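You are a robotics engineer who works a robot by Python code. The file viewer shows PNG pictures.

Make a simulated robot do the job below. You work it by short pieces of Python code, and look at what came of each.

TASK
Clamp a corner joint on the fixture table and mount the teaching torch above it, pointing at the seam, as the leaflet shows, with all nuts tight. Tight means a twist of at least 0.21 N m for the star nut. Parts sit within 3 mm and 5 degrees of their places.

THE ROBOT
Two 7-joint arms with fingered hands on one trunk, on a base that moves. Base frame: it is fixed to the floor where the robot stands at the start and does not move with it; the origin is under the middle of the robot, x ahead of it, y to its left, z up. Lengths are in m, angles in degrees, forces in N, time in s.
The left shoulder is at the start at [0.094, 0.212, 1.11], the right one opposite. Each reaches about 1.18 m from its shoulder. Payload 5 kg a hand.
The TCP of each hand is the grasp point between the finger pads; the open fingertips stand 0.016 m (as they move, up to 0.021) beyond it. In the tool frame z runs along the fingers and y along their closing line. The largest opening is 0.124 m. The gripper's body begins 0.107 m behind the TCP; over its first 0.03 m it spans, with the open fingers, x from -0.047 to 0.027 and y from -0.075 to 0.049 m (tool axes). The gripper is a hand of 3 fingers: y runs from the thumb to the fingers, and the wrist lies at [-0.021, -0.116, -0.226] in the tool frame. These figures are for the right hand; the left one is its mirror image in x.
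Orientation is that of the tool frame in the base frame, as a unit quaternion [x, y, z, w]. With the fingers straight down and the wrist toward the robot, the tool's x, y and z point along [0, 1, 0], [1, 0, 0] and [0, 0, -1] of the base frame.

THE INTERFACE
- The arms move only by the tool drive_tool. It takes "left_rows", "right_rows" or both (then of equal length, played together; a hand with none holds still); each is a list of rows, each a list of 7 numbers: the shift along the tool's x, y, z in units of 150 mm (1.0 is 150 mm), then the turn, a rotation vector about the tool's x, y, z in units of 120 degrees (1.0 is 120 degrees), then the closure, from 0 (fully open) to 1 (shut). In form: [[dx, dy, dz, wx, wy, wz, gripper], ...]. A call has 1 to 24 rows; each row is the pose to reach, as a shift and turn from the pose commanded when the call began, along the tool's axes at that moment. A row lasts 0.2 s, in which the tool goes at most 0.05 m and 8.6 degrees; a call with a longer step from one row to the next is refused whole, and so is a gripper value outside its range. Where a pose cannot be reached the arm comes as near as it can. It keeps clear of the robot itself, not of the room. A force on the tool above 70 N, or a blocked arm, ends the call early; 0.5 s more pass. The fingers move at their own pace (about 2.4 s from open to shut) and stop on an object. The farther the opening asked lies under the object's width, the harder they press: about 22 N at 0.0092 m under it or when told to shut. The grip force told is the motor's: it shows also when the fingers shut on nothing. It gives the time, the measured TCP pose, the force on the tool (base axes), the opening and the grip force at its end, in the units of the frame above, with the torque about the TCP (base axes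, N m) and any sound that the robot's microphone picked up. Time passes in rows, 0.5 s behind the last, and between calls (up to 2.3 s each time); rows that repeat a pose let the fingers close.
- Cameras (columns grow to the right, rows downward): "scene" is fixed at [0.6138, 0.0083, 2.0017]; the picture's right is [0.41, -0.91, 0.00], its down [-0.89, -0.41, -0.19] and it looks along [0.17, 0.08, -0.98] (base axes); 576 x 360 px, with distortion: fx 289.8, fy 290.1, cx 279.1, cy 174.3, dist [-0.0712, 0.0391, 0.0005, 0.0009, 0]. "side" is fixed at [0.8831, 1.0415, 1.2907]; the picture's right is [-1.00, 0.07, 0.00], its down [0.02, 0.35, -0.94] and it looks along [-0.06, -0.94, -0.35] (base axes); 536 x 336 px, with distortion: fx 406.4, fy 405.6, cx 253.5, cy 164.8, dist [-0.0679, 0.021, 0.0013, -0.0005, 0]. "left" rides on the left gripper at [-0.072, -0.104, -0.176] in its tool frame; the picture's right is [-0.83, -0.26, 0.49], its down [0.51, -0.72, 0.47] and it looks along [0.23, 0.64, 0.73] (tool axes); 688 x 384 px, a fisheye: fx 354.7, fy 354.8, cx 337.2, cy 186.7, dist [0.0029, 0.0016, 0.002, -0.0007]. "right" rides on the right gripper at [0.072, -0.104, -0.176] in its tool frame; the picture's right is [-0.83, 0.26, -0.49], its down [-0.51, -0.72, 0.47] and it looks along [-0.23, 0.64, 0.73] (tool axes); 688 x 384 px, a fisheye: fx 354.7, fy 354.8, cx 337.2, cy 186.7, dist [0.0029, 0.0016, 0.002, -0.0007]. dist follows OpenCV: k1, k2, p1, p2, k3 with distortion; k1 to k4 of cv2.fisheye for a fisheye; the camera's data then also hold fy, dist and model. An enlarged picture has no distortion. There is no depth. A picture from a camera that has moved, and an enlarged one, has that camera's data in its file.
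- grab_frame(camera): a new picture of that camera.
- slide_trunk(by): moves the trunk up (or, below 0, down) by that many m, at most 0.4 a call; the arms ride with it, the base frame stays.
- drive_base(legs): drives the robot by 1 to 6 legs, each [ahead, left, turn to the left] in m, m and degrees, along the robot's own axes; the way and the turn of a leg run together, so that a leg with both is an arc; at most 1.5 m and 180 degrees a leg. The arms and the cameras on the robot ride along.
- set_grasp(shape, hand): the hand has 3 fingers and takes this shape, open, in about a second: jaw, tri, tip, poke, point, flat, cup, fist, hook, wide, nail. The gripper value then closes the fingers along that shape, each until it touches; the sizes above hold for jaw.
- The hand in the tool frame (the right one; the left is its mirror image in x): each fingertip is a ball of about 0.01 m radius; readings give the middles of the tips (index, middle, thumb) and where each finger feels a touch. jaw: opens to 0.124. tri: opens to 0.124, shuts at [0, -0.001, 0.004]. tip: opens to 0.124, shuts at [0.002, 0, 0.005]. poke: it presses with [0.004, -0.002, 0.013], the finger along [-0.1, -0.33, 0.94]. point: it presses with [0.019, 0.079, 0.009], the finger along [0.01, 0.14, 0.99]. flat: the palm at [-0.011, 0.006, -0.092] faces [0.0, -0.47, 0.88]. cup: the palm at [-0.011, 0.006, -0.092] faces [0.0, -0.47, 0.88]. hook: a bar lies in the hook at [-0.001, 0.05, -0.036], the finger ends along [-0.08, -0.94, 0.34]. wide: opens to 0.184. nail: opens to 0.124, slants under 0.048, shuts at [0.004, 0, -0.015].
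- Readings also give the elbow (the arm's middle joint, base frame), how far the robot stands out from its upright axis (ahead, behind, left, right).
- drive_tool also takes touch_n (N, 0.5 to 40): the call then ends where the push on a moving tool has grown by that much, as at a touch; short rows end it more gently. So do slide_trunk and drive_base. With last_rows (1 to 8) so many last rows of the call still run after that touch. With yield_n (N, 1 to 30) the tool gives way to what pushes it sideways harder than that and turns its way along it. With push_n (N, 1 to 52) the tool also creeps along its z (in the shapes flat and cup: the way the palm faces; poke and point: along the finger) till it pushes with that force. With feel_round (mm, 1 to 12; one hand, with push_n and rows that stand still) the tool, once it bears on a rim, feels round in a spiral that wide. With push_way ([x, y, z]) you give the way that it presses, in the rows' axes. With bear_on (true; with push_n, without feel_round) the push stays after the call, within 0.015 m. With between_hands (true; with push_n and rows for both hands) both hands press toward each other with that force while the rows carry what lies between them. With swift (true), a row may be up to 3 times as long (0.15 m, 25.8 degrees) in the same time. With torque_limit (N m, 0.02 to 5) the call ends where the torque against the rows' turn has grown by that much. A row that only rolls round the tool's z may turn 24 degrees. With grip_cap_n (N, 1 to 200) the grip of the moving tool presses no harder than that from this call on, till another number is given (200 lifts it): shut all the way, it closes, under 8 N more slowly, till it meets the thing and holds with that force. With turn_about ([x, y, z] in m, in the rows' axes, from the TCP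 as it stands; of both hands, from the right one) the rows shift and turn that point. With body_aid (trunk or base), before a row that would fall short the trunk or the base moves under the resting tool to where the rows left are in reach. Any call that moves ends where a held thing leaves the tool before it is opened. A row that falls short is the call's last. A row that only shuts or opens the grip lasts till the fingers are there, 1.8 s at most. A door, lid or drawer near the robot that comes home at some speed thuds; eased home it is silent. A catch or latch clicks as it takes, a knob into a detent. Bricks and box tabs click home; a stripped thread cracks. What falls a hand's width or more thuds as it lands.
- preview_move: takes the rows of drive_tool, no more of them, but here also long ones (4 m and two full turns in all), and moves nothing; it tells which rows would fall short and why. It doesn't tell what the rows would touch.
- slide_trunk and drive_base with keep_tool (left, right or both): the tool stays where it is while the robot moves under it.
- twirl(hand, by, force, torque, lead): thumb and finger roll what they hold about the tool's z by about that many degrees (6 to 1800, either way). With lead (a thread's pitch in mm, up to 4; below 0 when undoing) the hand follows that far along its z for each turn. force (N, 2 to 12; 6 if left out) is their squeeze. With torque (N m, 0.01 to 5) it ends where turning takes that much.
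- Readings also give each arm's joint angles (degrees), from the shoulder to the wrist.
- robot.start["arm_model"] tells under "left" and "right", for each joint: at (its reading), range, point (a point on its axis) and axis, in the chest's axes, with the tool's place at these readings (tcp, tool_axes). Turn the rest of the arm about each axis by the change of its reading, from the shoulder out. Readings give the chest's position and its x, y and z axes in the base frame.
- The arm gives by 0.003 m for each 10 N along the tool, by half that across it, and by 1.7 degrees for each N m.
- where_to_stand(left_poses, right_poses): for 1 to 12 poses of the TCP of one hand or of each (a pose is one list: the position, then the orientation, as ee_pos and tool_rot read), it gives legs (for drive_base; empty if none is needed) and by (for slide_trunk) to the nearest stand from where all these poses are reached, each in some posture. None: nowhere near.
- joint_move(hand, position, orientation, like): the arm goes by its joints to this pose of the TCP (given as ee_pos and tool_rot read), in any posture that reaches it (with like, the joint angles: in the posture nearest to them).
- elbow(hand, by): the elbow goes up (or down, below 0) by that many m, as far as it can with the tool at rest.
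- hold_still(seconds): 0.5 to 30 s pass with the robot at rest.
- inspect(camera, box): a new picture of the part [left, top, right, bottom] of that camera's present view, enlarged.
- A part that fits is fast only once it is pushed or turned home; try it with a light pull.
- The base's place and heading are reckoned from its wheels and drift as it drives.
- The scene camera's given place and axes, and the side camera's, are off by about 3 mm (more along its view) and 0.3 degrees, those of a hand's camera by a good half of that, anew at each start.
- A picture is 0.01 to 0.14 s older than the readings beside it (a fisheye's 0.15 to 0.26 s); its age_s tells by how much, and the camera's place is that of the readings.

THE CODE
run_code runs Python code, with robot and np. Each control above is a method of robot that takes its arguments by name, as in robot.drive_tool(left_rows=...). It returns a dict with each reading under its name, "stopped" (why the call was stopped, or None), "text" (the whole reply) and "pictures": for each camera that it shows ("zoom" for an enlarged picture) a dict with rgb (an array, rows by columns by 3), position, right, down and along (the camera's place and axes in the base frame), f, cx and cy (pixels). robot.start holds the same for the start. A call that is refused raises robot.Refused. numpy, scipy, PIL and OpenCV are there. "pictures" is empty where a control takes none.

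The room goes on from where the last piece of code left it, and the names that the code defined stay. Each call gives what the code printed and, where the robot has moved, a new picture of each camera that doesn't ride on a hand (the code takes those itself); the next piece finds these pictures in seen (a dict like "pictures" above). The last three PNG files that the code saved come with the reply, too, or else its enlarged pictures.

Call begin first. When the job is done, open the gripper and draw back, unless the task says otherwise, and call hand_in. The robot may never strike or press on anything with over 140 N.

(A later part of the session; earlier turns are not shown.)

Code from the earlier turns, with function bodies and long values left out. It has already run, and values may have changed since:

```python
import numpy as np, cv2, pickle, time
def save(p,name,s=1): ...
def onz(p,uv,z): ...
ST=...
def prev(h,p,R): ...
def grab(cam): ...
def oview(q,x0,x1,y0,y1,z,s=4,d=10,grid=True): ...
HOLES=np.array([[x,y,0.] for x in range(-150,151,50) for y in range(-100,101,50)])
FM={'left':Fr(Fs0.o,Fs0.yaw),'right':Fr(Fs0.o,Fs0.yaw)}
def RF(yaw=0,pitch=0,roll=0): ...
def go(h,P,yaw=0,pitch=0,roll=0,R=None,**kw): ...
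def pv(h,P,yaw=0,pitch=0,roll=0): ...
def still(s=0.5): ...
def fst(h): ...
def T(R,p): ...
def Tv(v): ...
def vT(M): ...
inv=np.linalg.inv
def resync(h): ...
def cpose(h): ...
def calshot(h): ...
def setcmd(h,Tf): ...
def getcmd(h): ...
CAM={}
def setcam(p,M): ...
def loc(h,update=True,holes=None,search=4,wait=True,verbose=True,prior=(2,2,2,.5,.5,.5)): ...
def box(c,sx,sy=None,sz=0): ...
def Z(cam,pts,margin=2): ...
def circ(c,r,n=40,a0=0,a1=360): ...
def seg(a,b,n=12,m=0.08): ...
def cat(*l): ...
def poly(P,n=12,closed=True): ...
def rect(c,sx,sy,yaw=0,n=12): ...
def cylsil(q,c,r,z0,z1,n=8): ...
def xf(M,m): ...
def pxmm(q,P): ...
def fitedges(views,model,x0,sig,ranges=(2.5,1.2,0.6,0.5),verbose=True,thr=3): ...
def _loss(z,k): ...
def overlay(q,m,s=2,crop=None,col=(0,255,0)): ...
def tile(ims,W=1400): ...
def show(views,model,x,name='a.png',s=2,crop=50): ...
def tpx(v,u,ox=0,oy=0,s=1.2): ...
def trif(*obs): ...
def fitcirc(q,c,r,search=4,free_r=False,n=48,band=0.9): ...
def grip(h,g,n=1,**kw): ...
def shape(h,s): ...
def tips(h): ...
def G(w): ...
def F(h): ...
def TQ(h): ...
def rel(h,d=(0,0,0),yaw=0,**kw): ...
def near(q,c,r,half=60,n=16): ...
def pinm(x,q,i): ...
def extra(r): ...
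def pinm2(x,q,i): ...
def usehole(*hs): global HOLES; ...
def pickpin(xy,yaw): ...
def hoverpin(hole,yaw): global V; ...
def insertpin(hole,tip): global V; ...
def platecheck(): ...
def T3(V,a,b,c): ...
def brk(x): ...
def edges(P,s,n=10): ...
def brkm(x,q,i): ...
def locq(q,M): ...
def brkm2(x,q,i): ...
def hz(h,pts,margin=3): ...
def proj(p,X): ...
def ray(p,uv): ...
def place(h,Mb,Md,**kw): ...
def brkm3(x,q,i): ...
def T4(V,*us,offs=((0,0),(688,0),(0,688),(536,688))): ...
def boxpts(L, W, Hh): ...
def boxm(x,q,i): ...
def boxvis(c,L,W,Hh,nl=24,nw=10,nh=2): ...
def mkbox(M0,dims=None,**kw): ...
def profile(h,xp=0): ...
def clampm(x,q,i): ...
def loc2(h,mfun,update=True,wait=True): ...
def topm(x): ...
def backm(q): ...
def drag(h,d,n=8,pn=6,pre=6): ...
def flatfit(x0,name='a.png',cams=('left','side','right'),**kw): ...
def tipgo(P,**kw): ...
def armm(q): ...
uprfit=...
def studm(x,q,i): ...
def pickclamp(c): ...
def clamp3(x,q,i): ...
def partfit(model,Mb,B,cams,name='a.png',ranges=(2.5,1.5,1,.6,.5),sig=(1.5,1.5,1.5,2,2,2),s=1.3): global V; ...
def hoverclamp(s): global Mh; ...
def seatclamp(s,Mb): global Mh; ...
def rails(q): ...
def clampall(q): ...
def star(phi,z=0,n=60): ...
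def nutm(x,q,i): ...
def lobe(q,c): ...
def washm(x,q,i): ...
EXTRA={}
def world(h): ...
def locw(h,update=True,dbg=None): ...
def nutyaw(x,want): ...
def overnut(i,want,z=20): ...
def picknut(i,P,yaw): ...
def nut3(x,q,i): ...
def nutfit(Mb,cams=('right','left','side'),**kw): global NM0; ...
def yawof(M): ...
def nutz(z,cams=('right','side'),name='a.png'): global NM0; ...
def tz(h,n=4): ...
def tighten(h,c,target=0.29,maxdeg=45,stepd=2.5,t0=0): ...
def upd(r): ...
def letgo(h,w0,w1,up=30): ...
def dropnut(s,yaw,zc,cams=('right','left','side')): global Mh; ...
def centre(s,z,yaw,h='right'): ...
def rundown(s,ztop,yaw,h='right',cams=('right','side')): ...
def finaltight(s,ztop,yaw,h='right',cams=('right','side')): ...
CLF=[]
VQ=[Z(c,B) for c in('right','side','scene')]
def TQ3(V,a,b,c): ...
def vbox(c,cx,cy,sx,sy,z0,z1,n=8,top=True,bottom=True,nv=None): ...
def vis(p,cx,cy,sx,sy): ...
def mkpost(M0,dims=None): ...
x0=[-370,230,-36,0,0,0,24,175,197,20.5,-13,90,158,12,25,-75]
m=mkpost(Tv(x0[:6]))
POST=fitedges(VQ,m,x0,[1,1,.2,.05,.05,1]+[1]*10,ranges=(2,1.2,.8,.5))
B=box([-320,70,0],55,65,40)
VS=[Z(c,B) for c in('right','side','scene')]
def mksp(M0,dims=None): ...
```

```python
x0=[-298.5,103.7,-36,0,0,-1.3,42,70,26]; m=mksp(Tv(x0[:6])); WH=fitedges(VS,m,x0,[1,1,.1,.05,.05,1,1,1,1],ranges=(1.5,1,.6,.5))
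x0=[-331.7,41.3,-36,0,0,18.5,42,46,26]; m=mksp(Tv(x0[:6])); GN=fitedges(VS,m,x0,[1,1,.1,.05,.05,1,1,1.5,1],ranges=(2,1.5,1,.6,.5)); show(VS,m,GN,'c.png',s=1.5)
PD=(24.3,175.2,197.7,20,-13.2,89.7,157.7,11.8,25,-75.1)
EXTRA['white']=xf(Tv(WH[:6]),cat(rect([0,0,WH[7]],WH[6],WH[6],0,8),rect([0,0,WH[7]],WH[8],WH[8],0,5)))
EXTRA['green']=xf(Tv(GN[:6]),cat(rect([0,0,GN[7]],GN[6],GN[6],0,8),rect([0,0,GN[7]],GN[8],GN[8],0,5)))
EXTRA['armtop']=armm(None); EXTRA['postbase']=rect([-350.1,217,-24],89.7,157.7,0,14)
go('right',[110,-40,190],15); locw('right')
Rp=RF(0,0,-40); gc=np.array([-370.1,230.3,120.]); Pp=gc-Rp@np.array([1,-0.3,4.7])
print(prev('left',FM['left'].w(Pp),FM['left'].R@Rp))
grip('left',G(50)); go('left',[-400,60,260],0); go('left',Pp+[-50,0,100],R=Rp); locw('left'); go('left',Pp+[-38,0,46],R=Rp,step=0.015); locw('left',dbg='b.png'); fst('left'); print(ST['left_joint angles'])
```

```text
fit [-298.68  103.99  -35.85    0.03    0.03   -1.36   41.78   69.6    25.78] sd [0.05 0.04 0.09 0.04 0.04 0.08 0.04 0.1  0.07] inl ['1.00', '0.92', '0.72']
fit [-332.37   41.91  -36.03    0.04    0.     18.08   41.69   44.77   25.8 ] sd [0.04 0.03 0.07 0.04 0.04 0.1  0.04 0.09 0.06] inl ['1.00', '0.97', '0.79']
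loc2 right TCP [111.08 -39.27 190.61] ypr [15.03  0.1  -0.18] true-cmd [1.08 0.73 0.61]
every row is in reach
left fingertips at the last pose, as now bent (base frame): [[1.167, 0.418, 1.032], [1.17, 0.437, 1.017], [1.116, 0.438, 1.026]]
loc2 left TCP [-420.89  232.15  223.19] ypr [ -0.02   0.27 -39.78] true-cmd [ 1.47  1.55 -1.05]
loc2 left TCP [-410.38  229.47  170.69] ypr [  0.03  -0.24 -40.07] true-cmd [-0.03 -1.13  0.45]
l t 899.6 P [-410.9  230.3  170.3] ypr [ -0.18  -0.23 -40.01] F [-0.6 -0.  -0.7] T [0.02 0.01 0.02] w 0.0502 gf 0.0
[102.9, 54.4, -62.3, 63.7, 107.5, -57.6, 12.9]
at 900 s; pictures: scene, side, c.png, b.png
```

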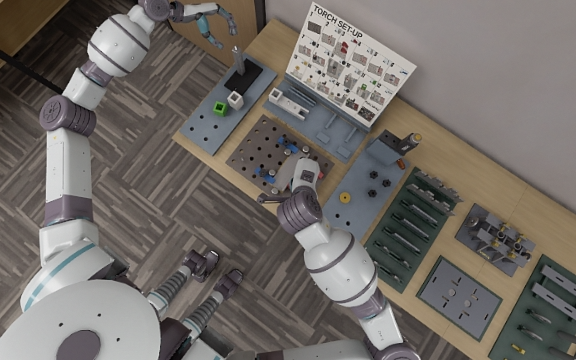

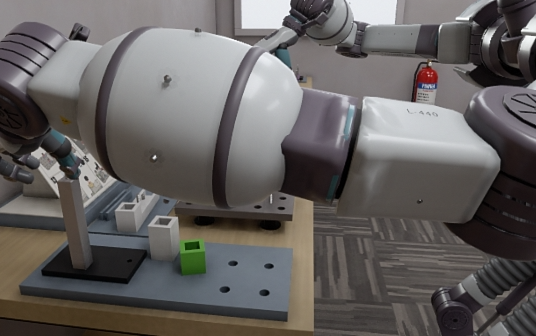

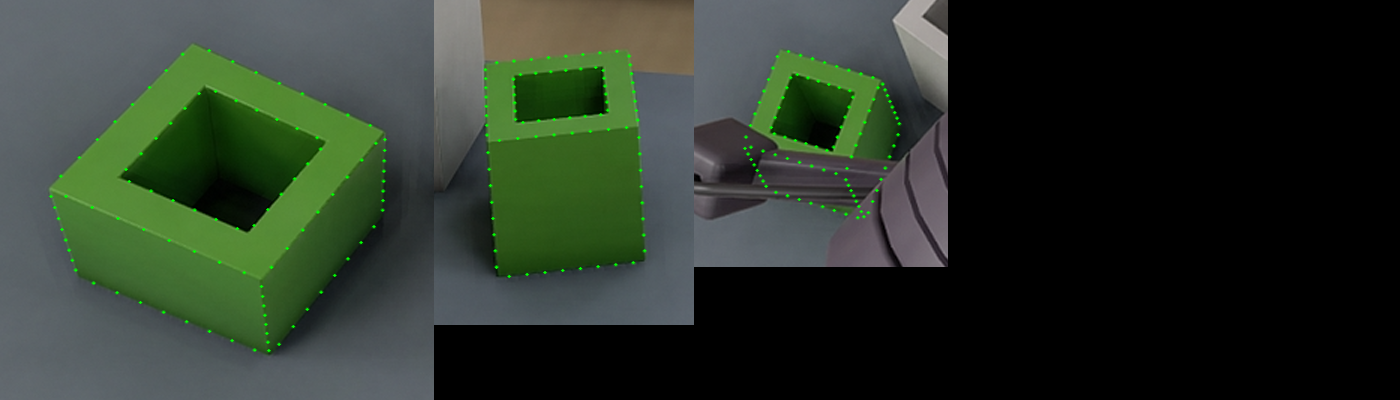

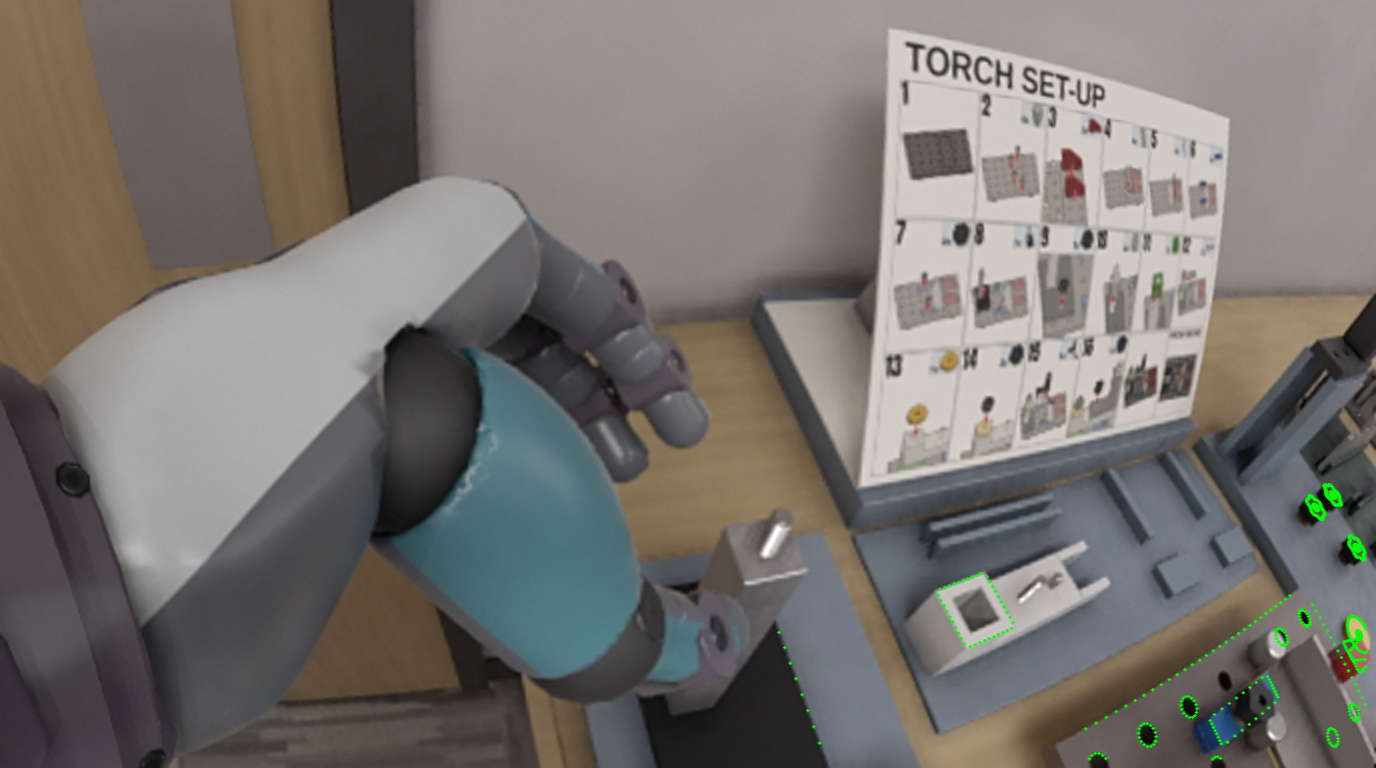

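```python
v=Z('left',box([-370,230,130],16,16,35))
def ptop(x,q,i):
    c=q['position']-np.array([-370,230,0]); return xf(T(np.eye(3),x[:3]),cat(vbox(vis(c,0,0,24,24),0,0,24.3,24.3,-30,0,8,bottom=False),circ([0,0,22.5],2.9,10)))
x=fitedges([v],ptop,[-370.1,230.3,139.4],[1,1,.3],ranges=(2,1.2,.8,.5)); show([v],ptop,x,s=1.5)
gc=np.array([x[0],x[1],120.]); Pp=gc-Rp@np.array([1,-0.3,4.7])
r=go('left',Pp,R=Rp,step=0.005,touch_n=3); fst('left')
if not r['stopped']:
    grip('left',1,4,grip_cap_n=200); still(); fst('left'); print(ST.get('left_touch'),tips('left'))
    locw('left',update=False); Mh=inv(CAM['left'][2])@Tv(POST[:6]); EXTRA.pop('postbase')
    rel('left',[0,0,8],step=0.001); still(1); fst('left'); print(ST.get('left_touch'))
    save(Z('side',box([-350,215,-20],50,85,25)),'b.png',2)
```

```text
fit [-369.33  230.14  139.26] sd [0.11 0.13 0.24] inl ['0.85']
l t 902.6 P [-371.1  230.9  123.9] ypr [ -0.18  -0.23 -40.01] F [-1.4  0.   0. ] T [-0.01 -0.   -0.03] w 0.0502 gf 0.0
l t 905.5 P [-371.1  230.6  123.8] ypr [ -0.18  -0.23 -40.01] F [ 0.2 -0.4  0.2] T [ 0.   -0.02 -0.02] w 0.0195 gf 22.2
[[-0.0125, 0.0116, 0.005], [0.0129, 0.0118, 0.0038], [-0.0004, -0.0132, 0.0025]] [[-12.6, 18.6, 5.0], [12.9, 18.7, 3.3], [0.2, -19.9, 2.9]]
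loc2 left TCP [-370.89  230.2   124.17] ypr [ -0.1   -0.16 -40.1 ] true-cmd [ 0.69 -0.23 -0.07]
l t 909.1 P [-372.1  231.5  129.8] ypr [ -0.2   -0.29 -40.09] F [ 1.  -0.7 -7.9] T [-0.03 -0.01 -0.03] w 0.0188 gf 22.1
[[-0.0121, 0.0123, 0.0045], [0.0131, 0.0116, 0.0051], [0.0018, -0.0129, 0.003]]
at 909 s; pictures: scene, side, a.png, b.png
```

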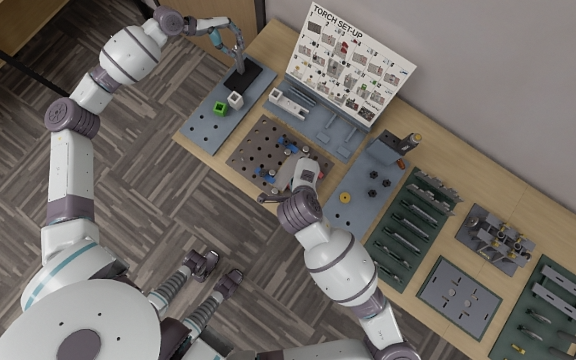

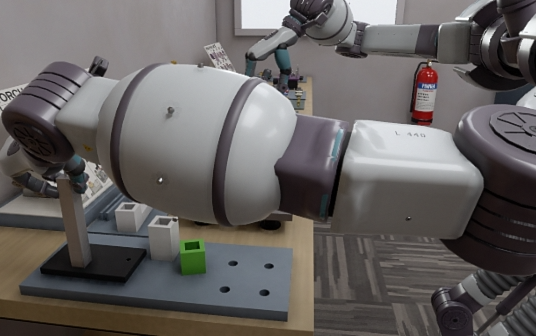

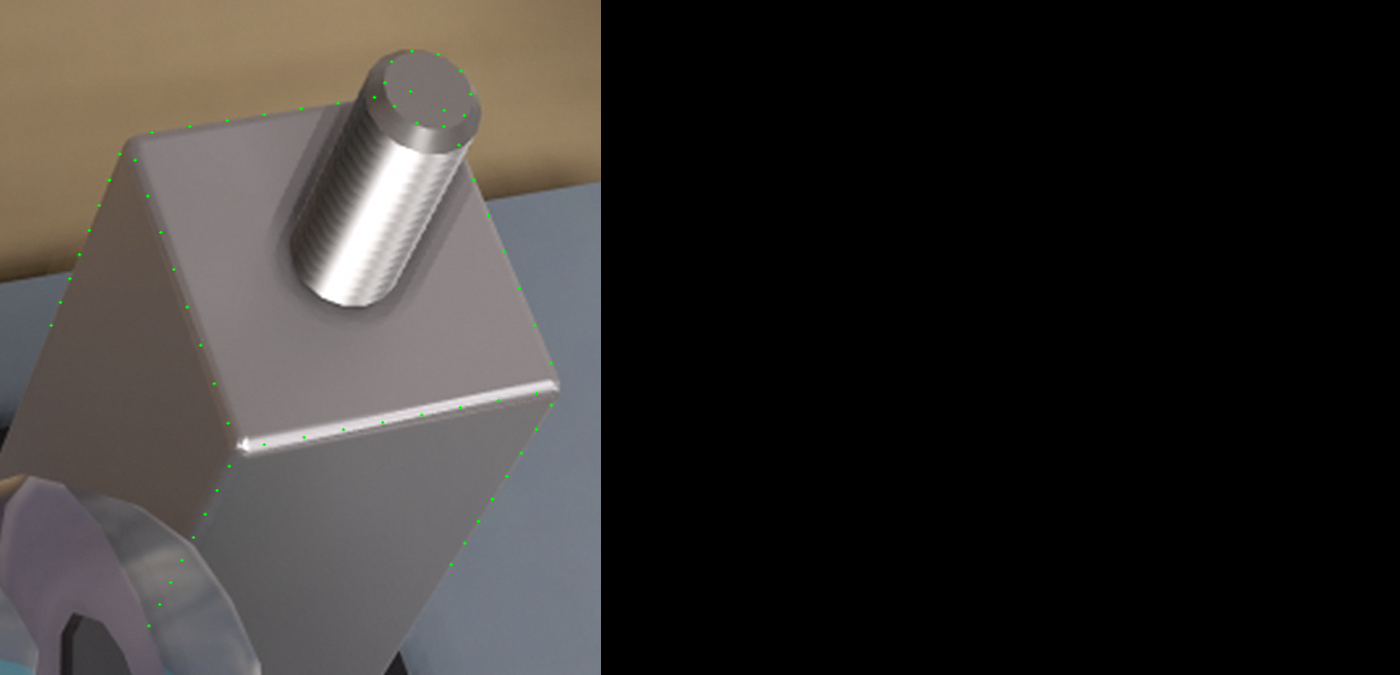

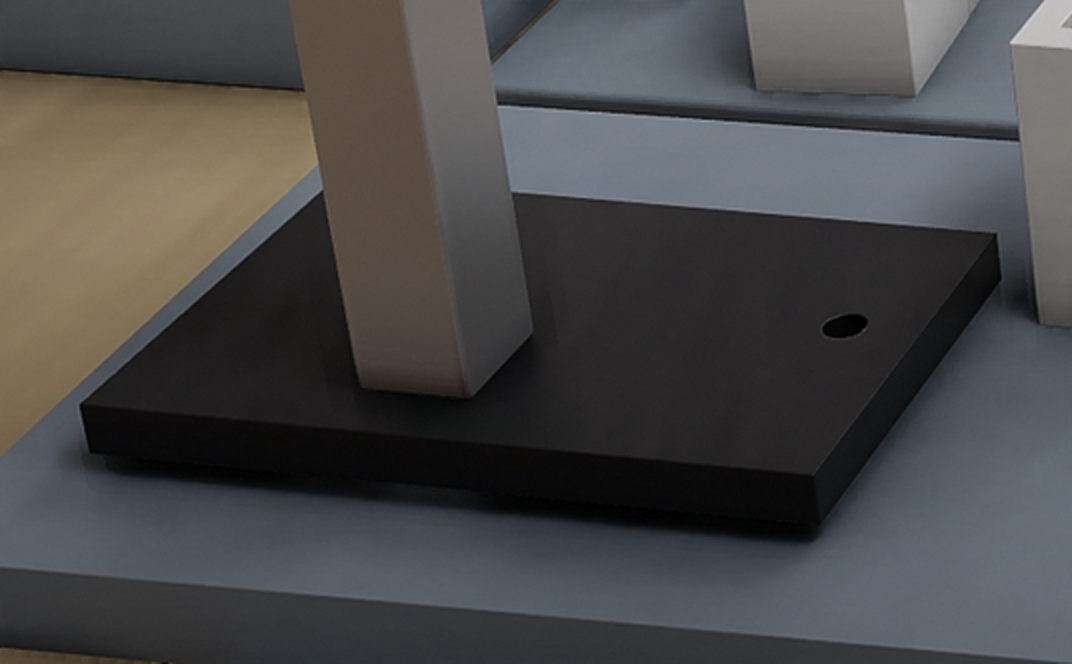

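```python
import inspect as I
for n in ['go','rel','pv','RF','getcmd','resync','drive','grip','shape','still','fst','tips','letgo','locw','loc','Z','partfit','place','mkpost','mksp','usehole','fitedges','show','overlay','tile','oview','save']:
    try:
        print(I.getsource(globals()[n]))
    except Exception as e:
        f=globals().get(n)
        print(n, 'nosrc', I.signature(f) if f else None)
print(np.round(getcmd('left'),3)); print(np.round(Mh,3)); print(PD); print(np.round(POST,2))
```

```text
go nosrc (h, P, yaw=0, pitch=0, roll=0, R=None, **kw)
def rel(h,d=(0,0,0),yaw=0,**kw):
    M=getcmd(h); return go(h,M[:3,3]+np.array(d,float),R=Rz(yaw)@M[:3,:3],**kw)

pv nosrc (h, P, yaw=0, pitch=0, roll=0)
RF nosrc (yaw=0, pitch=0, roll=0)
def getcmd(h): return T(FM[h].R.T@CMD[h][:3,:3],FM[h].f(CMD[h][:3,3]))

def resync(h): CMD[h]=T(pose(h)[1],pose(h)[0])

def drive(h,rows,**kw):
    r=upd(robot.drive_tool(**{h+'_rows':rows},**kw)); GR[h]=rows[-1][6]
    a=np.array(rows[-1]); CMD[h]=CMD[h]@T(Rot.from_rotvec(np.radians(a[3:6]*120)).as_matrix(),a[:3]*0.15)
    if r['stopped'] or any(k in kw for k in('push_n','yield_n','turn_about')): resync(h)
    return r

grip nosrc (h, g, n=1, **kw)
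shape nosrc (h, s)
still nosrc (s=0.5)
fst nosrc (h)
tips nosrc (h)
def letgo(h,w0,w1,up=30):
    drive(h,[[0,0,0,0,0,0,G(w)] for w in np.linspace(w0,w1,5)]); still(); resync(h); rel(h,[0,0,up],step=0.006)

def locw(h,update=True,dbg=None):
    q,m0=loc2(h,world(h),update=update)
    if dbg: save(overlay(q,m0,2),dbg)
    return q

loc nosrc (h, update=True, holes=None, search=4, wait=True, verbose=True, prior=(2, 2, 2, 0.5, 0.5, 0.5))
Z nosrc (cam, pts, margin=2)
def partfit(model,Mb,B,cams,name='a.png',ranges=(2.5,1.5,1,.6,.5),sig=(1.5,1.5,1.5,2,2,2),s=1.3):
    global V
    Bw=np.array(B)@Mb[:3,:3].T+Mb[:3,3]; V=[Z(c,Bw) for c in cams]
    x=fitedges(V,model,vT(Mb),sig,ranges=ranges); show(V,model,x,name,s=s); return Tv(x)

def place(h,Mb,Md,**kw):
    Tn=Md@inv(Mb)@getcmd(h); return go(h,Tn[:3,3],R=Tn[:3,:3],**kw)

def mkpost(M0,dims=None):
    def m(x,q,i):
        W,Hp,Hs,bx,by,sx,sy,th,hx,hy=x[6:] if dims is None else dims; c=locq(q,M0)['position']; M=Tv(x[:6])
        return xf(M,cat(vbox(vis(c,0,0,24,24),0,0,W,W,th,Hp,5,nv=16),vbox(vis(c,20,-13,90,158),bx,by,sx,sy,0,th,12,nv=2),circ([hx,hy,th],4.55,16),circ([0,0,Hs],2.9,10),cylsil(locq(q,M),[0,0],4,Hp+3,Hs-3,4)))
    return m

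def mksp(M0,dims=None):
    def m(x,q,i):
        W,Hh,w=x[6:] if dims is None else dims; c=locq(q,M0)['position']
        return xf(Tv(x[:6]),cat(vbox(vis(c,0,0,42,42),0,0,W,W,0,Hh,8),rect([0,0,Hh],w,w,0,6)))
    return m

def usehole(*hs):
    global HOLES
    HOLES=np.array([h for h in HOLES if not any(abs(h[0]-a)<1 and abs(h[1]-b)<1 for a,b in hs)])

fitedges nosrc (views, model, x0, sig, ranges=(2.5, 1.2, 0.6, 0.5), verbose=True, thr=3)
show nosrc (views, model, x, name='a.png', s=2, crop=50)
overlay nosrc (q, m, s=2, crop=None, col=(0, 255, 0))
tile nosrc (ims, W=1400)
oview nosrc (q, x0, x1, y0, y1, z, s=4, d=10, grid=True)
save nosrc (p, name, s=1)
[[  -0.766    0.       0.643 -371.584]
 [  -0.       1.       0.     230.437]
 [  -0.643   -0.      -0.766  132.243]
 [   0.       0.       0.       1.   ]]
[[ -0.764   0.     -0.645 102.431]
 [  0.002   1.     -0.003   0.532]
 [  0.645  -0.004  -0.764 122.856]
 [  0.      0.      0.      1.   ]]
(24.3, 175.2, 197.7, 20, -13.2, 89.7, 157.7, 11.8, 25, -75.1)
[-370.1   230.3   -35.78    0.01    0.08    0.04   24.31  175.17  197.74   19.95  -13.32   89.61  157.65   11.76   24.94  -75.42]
at 909 s; pictures: none, as the robot has not moved
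```

```python
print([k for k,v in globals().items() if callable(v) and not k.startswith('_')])
print(list(EXTRA.keys()), len(HOLES))
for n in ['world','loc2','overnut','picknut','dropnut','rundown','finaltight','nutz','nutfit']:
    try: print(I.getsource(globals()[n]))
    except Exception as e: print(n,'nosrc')
from PIL import Image
ims=[]
for c in ['left','right','side','scene']:
    p=robot.grab_frame(camera=c)['pictures'][c]
    ims.append(Image.fromarray(np.asarray(p['rgb']).astype(np.uint8)).resize((688,384)))
W=Image.new('RGB',(1376,768))
for i,im in enumerate(ims): W.paste(im,((i%2)*688,(i//2)*384))
W.save('all.png')
```

```text
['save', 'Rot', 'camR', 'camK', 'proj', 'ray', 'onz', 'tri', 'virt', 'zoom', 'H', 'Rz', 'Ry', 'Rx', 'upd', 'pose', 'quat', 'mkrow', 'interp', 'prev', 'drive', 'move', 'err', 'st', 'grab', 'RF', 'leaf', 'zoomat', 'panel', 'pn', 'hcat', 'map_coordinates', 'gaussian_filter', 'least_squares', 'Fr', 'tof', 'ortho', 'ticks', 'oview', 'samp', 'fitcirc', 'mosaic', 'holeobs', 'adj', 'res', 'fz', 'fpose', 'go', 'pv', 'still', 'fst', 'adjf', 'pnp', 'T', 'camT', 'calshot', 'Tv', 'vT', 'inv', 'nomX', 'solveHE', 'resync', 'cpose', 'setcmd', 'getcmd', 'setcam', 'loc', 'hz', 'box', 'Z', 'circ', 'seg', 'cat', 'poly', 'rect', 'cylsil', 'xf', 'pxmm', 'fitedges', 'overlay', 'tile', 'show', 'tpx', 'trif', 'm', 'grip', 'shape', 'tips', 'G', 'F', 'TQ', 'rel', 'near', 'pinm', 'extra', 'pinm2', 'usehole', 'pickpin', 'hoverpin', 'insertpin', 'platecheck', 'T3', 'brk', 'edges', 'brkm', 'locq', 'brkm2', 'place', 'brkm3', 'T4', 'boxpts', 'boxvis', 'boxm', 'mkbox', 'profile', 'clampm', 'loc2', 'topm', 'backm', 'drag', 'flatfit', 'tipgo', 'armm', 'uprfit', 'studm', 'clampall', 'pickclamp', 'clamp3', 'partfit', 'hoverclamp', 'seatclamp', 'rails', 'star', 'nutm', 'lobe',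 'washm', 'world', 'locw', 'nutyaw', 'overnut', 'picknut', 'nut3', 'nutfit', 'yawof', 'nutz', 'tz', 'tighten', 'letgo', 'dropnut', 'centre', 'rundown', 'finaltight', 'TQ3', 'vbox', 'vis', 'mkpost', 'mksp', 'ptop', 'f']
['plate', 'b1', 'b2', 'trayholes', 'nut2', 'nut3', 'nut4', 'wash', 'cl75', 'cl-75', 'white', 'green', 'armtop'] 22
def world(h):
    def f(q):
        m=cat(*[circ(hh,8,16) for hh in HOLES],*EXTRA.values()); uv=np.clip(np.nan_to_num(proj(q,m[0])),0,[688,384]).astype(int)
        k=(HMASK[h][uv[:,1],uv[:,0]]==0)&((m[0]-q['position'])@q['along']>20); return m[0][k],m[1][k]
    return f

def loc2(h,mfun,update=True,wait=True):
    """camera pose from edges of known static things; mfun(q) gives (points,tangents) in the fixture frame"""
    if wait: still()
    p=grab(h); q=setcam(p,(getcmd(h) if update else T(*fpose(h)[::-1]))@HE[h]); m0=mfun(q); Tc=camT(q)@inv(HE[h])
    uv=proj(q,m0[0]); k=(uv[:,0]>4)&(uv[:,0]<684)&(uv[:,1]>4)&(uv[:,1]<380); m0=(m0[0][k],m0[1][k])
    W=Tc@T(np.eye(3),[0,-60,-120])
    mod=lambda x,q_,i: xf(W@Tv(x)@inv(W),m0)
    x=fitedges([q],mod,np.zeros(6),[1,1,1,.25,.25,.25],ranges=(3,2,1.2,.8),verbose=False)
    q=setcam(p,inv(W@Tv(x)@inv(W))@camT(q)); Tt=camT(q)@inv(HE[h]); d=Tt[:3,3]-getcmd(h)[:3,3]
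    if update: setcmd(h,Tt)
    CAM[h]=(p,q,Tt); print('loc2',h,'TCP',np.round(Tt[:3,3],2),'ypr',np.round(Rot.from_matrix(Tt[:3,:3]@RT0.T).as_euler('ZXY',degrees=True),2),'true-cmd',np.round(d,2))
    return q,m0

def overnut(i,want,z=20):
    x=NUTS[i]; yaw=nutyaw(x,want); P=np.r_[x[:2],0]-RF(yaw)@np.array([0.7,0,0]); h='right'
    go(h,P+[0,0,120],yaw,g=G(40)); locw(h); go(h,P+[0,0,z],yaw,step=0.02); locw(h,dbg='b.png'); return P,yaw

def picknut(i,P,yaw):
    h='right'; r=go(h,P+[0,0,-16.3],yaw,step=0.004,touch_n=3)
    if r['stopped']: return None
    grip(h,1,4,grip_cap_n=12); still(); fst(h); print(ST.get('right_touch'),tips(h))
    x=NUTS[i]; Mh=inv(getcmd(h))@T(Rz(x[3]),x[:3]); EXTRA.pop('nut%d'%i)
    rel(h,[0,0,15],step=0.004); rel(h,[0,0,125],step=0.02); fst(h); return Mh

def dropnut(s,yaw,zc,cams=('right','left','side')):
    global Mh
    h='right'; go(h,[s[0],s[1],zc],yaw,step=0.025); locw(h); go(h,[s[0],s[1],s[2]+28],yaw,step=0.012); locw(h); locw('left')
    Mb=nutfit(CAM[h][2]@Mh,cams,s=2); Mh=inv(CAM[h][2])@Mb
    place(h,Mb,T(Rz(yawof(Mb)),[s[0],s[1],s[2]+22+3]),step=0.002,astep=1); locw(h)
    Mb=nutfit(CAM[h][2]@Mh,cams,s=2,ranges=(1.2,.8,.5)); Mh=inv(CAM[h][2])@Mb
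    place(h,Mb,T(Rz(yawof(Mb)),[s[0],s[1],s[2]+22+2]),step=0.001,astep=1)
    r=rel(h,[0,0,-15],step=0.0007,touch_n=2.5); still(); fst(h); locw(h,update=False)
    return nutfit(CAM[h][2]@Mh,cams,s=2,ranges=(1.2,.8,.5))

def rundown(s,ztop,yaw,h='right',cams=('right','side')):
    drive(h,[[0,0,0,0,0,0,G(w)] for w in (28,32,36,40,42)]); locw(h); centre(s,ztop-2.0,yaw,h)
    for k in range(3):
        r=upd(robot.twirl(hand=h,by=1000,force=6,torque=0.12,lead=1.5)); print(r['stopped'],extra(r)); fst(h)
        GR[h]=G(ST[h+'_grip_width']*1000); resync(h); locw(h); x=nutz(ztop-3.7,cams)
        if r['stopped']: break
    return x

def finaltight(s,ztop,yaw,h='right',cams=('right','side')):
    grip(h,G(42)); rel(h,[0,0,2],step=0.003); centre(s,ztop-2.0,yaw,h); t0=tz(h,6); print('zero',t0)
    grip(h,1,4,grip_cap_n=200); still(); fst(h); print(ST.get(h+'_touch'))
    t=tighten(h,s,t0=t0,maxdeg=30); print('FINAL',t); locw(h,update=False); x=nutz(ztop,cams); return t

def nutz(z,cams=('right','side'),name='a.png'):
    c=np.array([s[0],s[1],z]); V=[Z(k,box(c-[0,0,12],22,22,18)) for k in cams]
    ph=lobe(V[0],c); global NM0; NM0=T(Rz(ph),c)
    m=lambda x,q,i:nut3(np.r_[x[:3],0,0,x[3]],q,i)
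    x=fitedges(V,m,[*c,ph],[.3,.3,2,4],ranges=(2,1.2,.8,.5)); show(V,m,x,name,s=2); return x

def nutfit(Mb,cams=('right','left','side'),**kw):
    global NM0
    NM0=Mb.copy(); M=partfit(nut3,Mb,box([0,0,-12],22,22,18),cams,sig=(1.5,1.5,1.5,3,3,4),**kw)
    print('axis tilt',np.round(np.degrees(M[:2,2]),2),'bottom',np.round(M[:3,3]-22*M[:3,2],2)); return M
at 909 s; pictures: all.png
```

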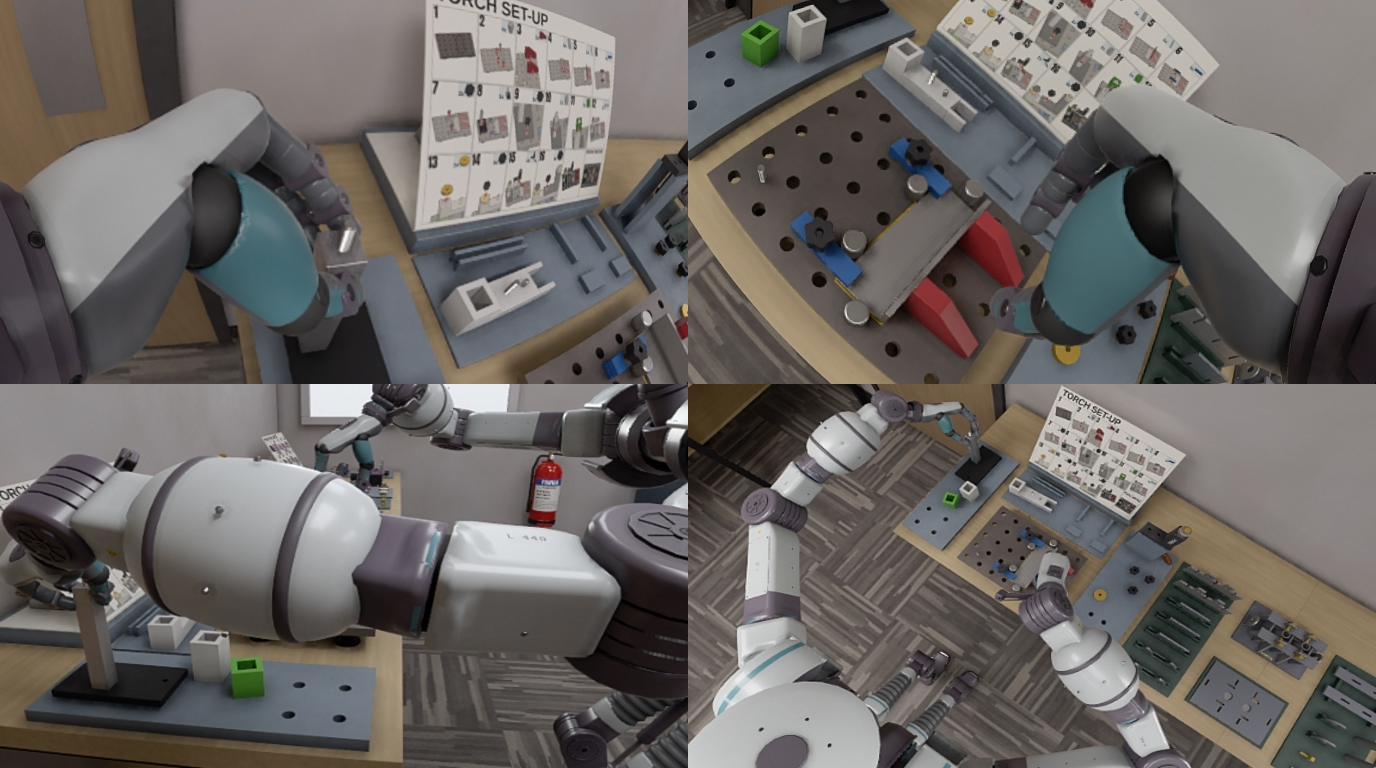

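```python
r=rel('left',[0,0,20],step=0.004); fst('left')
r=rel('left',[0,0,30],step=0.006); still(); fst('left'); print(tips('left'), ST.get('left_touch'))
locw('right')
Mb=getcmd('left')@Mh; print(np.round(vT(Mb),2))
B=np.array([[x,y,z] for x in(-30,70) for y in(-100,70) for z in(-40,60)])
Bw=B@Mb[:3,:3].T+Mb[:3,3]
q=Z('side',Bw); save(q,'a.png',2)
q=Z('right',Bw); save(q,'b.png',2)
```

```text
l t 911.3 P [-371.9  229.4  152.1] ypr [ -0.15  -0.14 -40.08] F [ 0.  -1.2 -7. ] T [ 0.05  0.09 -0.01] w 0.0184 gf 21.5
l t 913.3 P [-371.   231.4  181.9] ypr [ -0.18  -0.23 -40.01] F [ 0.3  0.4 -7.7] T [0.08 0.03 0.  ] w 0.0184 gf 22.2
[[-12.6, 18.6, 5.0], [12.7, 19.0, 3.7], [0.6, -20.3, 3.7]] [[-0.0118, 0.0119, 0.005], [0.0133, 0.0126, 0.0048], [0.0, -0.0133, 0.0027]]
loc2 right TCP [110.57 -38.24 189.88] ypr [14.99 -0.03 -0.24] true-cmd [-0.5   1.03 -0.73]
[-371.08  230.97   22.29    0.16    0.18    0.14]
at 914 s; pictures: scene, side, a.png, b.png
```

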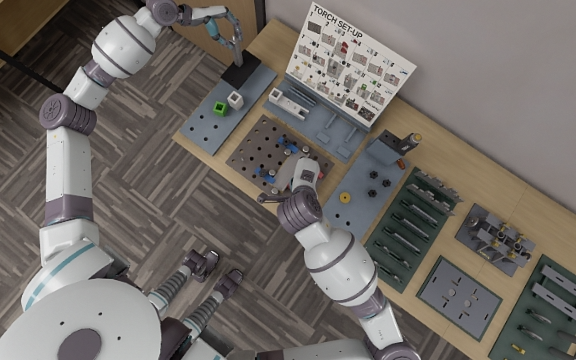

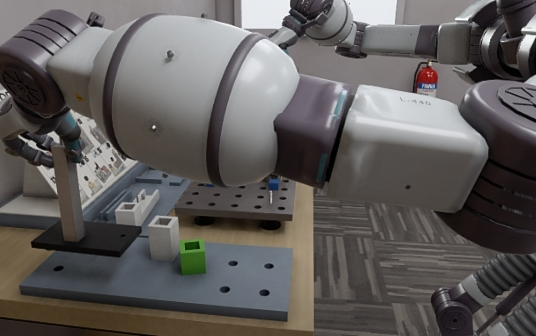

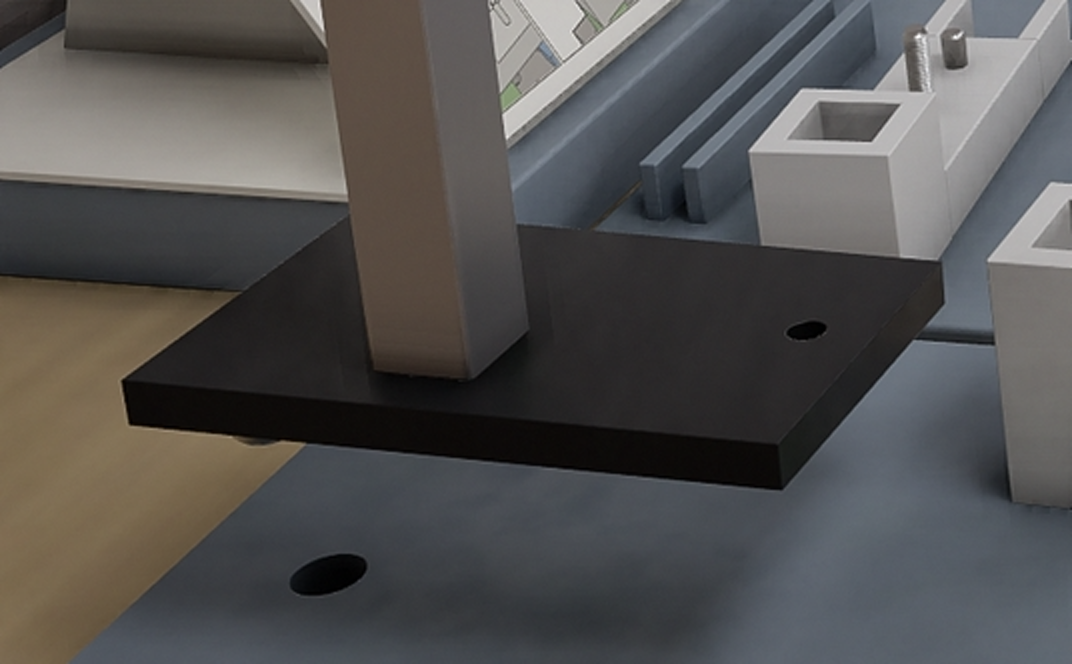

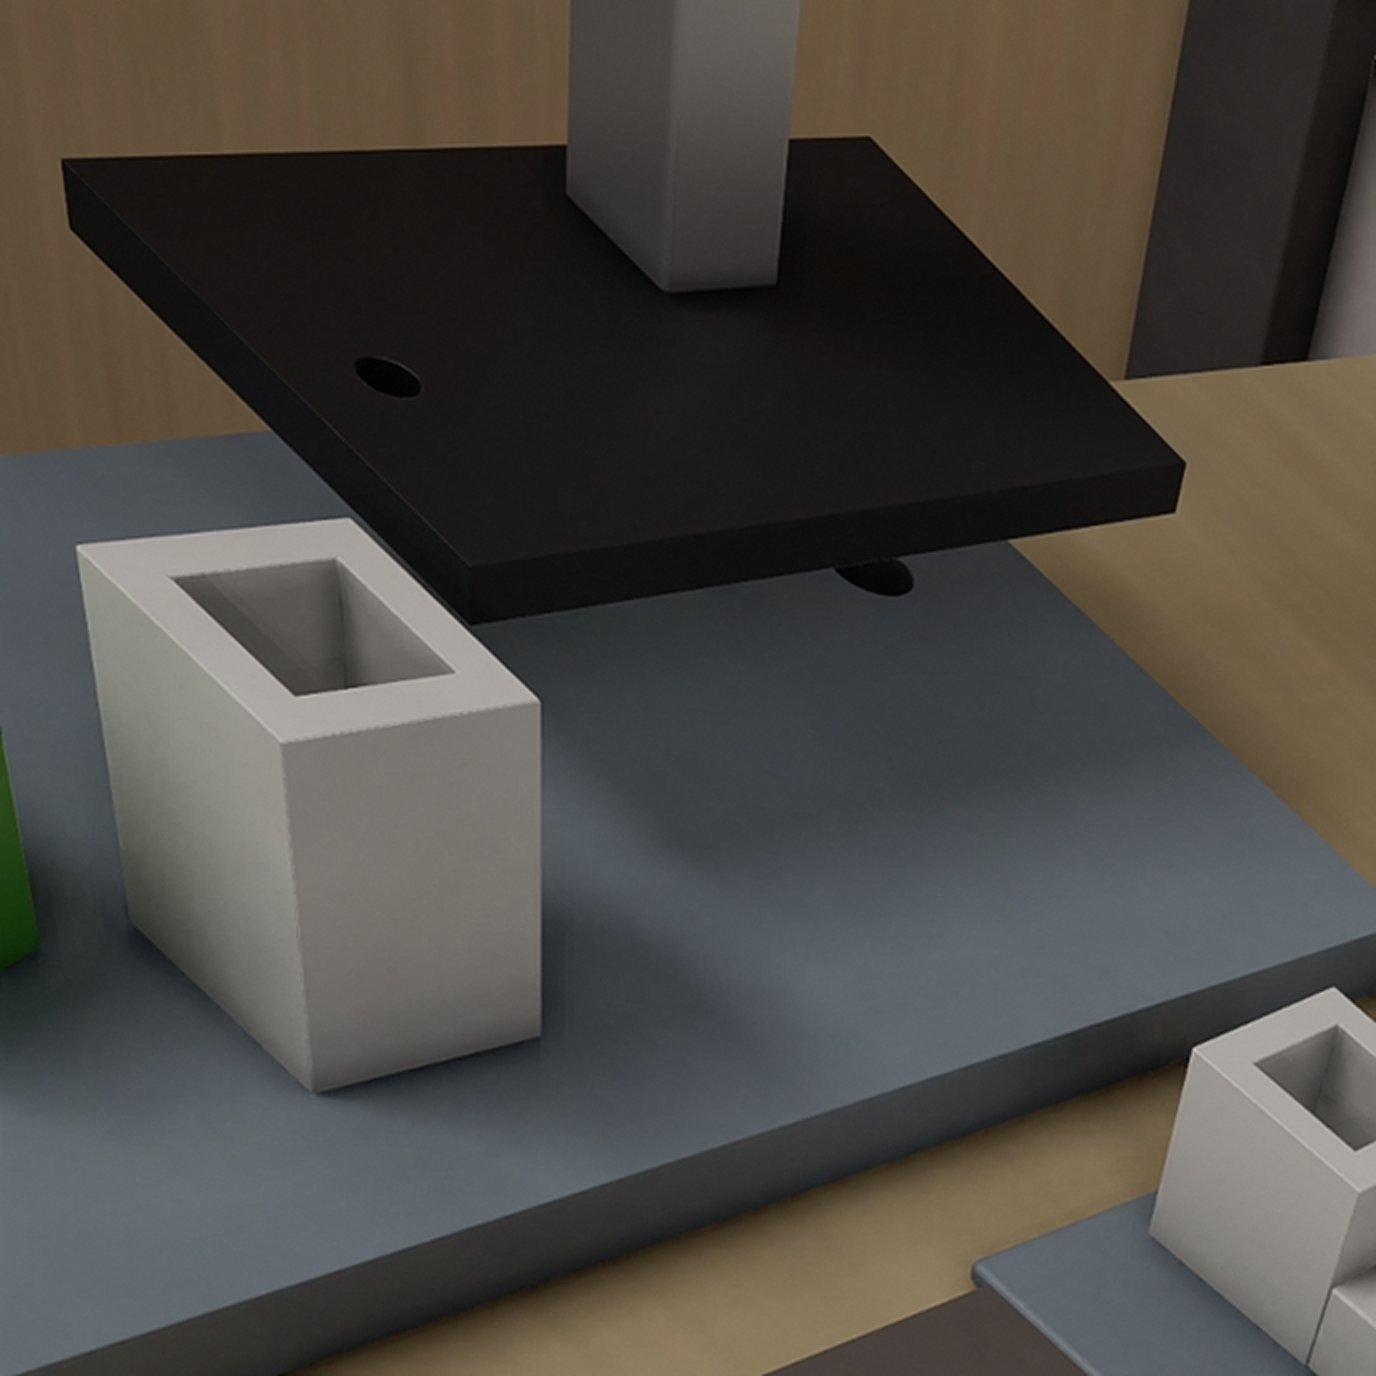

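```python
qs=Z('side',Bw); qr=Z('right',Bw)
print(onz(qs,np.array([[328/2,574/2]]),-36) if True else None)
print(onz(qr,np.array([[875/2,577/2]]),-36))
r=rel('left',[0,0,50],step=0.006); still(); fst('left')
Mb=getcmd('left')@Mh
Bw=B@Mb[:3,:3].T+Mb[:3,3]
q=Z('side',Bw); save(q,'a.png',2)
p=grab('left'); save(p,'b.png',2)
```

```text
[[-370.2793  279.8369  -36.    ]]
[[-366.0775  278.0345  -36.    ]]
l t 916.5 P [-371.9  231.6  230.8] ypr [ -0.18  -0.23 -40.01] F [ 0.7  0.7 -7.8] T [ 0.05 -0.01  0.  ] w 0.019 gf 21.7
at 917 s; pictures: scene, side, a.png, b.png
```

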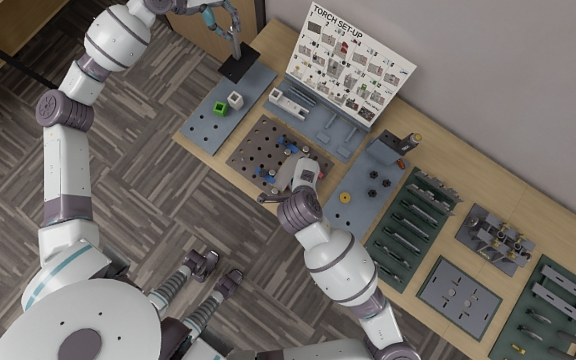

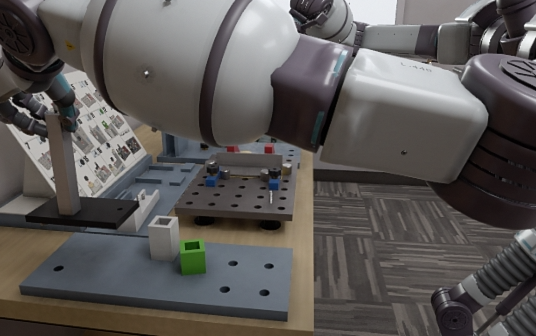

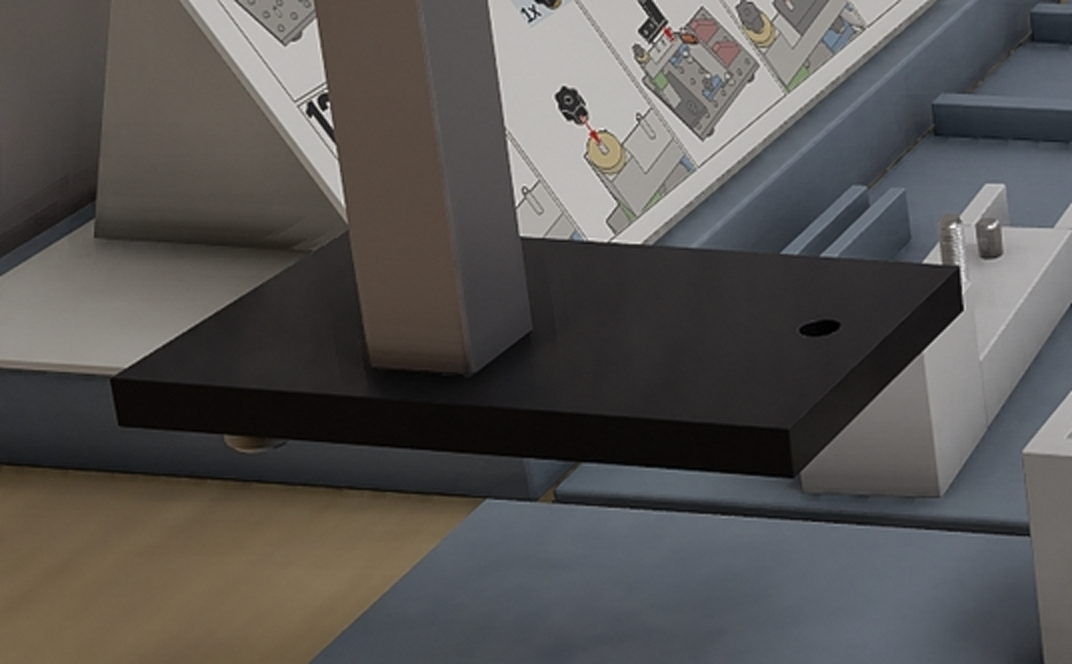

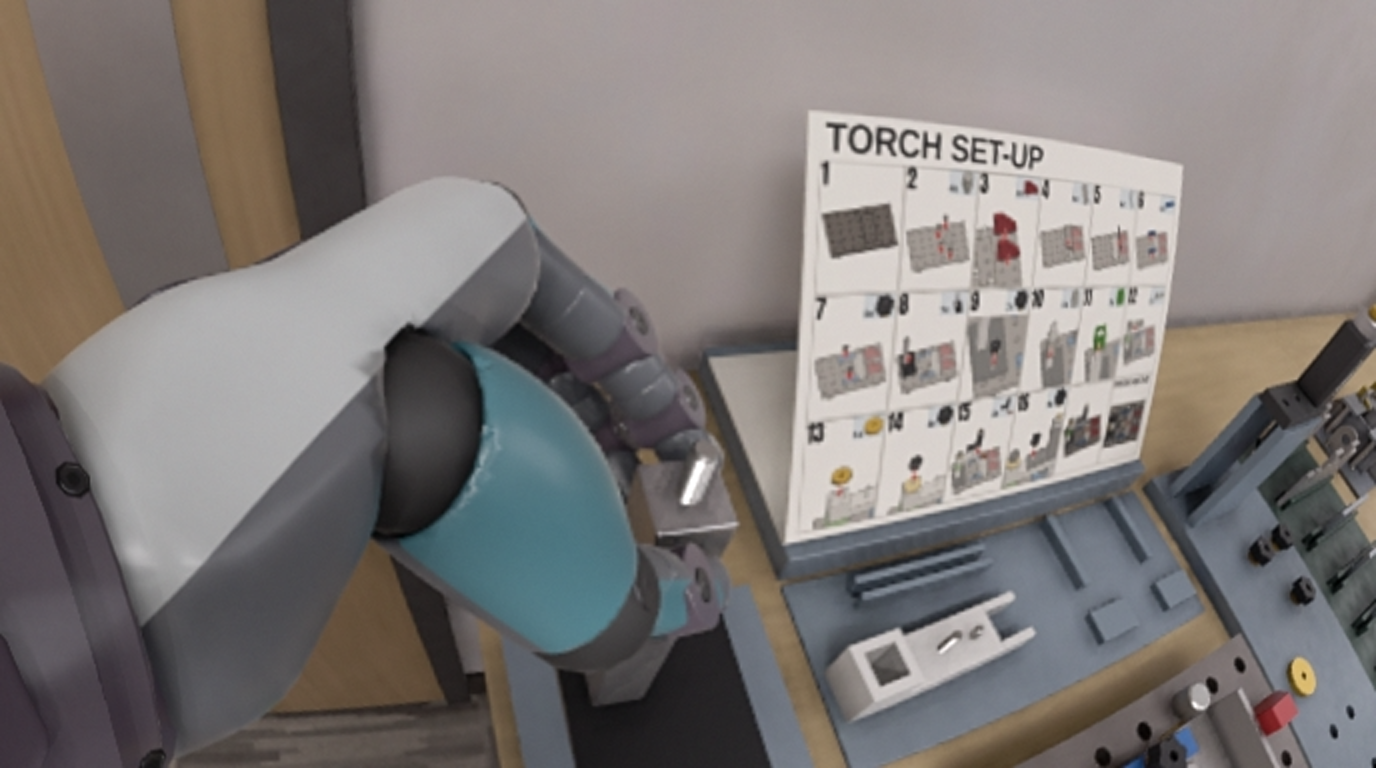

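```python
Rp=getcmd('left')[:3,:3]
for z in (232,200,160): pv('left',[-150.5,-0.5,z],0,0,-40)
print(ST['left_elbow'] if 'left_elbow' in ST else [k for k in ST])
```

```text
[0.6475, 0.7418, 1.1969]
at 917 s; pictures: scene, side
```

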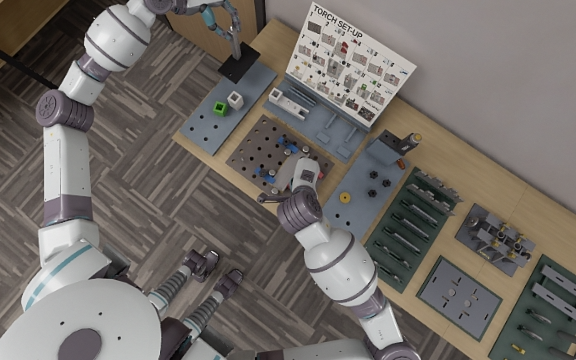

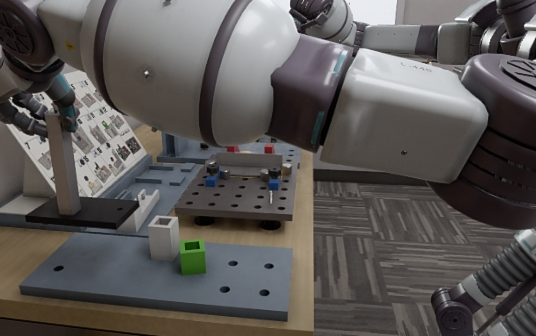

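```python
for z in (232,200,160): print(pv('left',[-150.5,-0.5,z],0,0,-40))
```

```text
every row is in reach
left fingertips at the last pose, as now bent (base frame): [[0.887, 0.245, 1.143], [0.891, 0.264, 1.128], [0.85, 0.263, 1.137]]
every row is in reach
left fingertips at the last pose, as now bent (base frame): [[0.887, 0.244, 1.111], [0.891, 0.264, 1.096], [0.85, 0.263, 1.105]]
every row is in reach
left fingertips at the last pose, as now bent (base frame): [[0.887, 0.244, 1.071], [0.891, 0.264, 1.056], [0.85, 0.262, 1.065]]
at 917 s; pictures: scene, side
```

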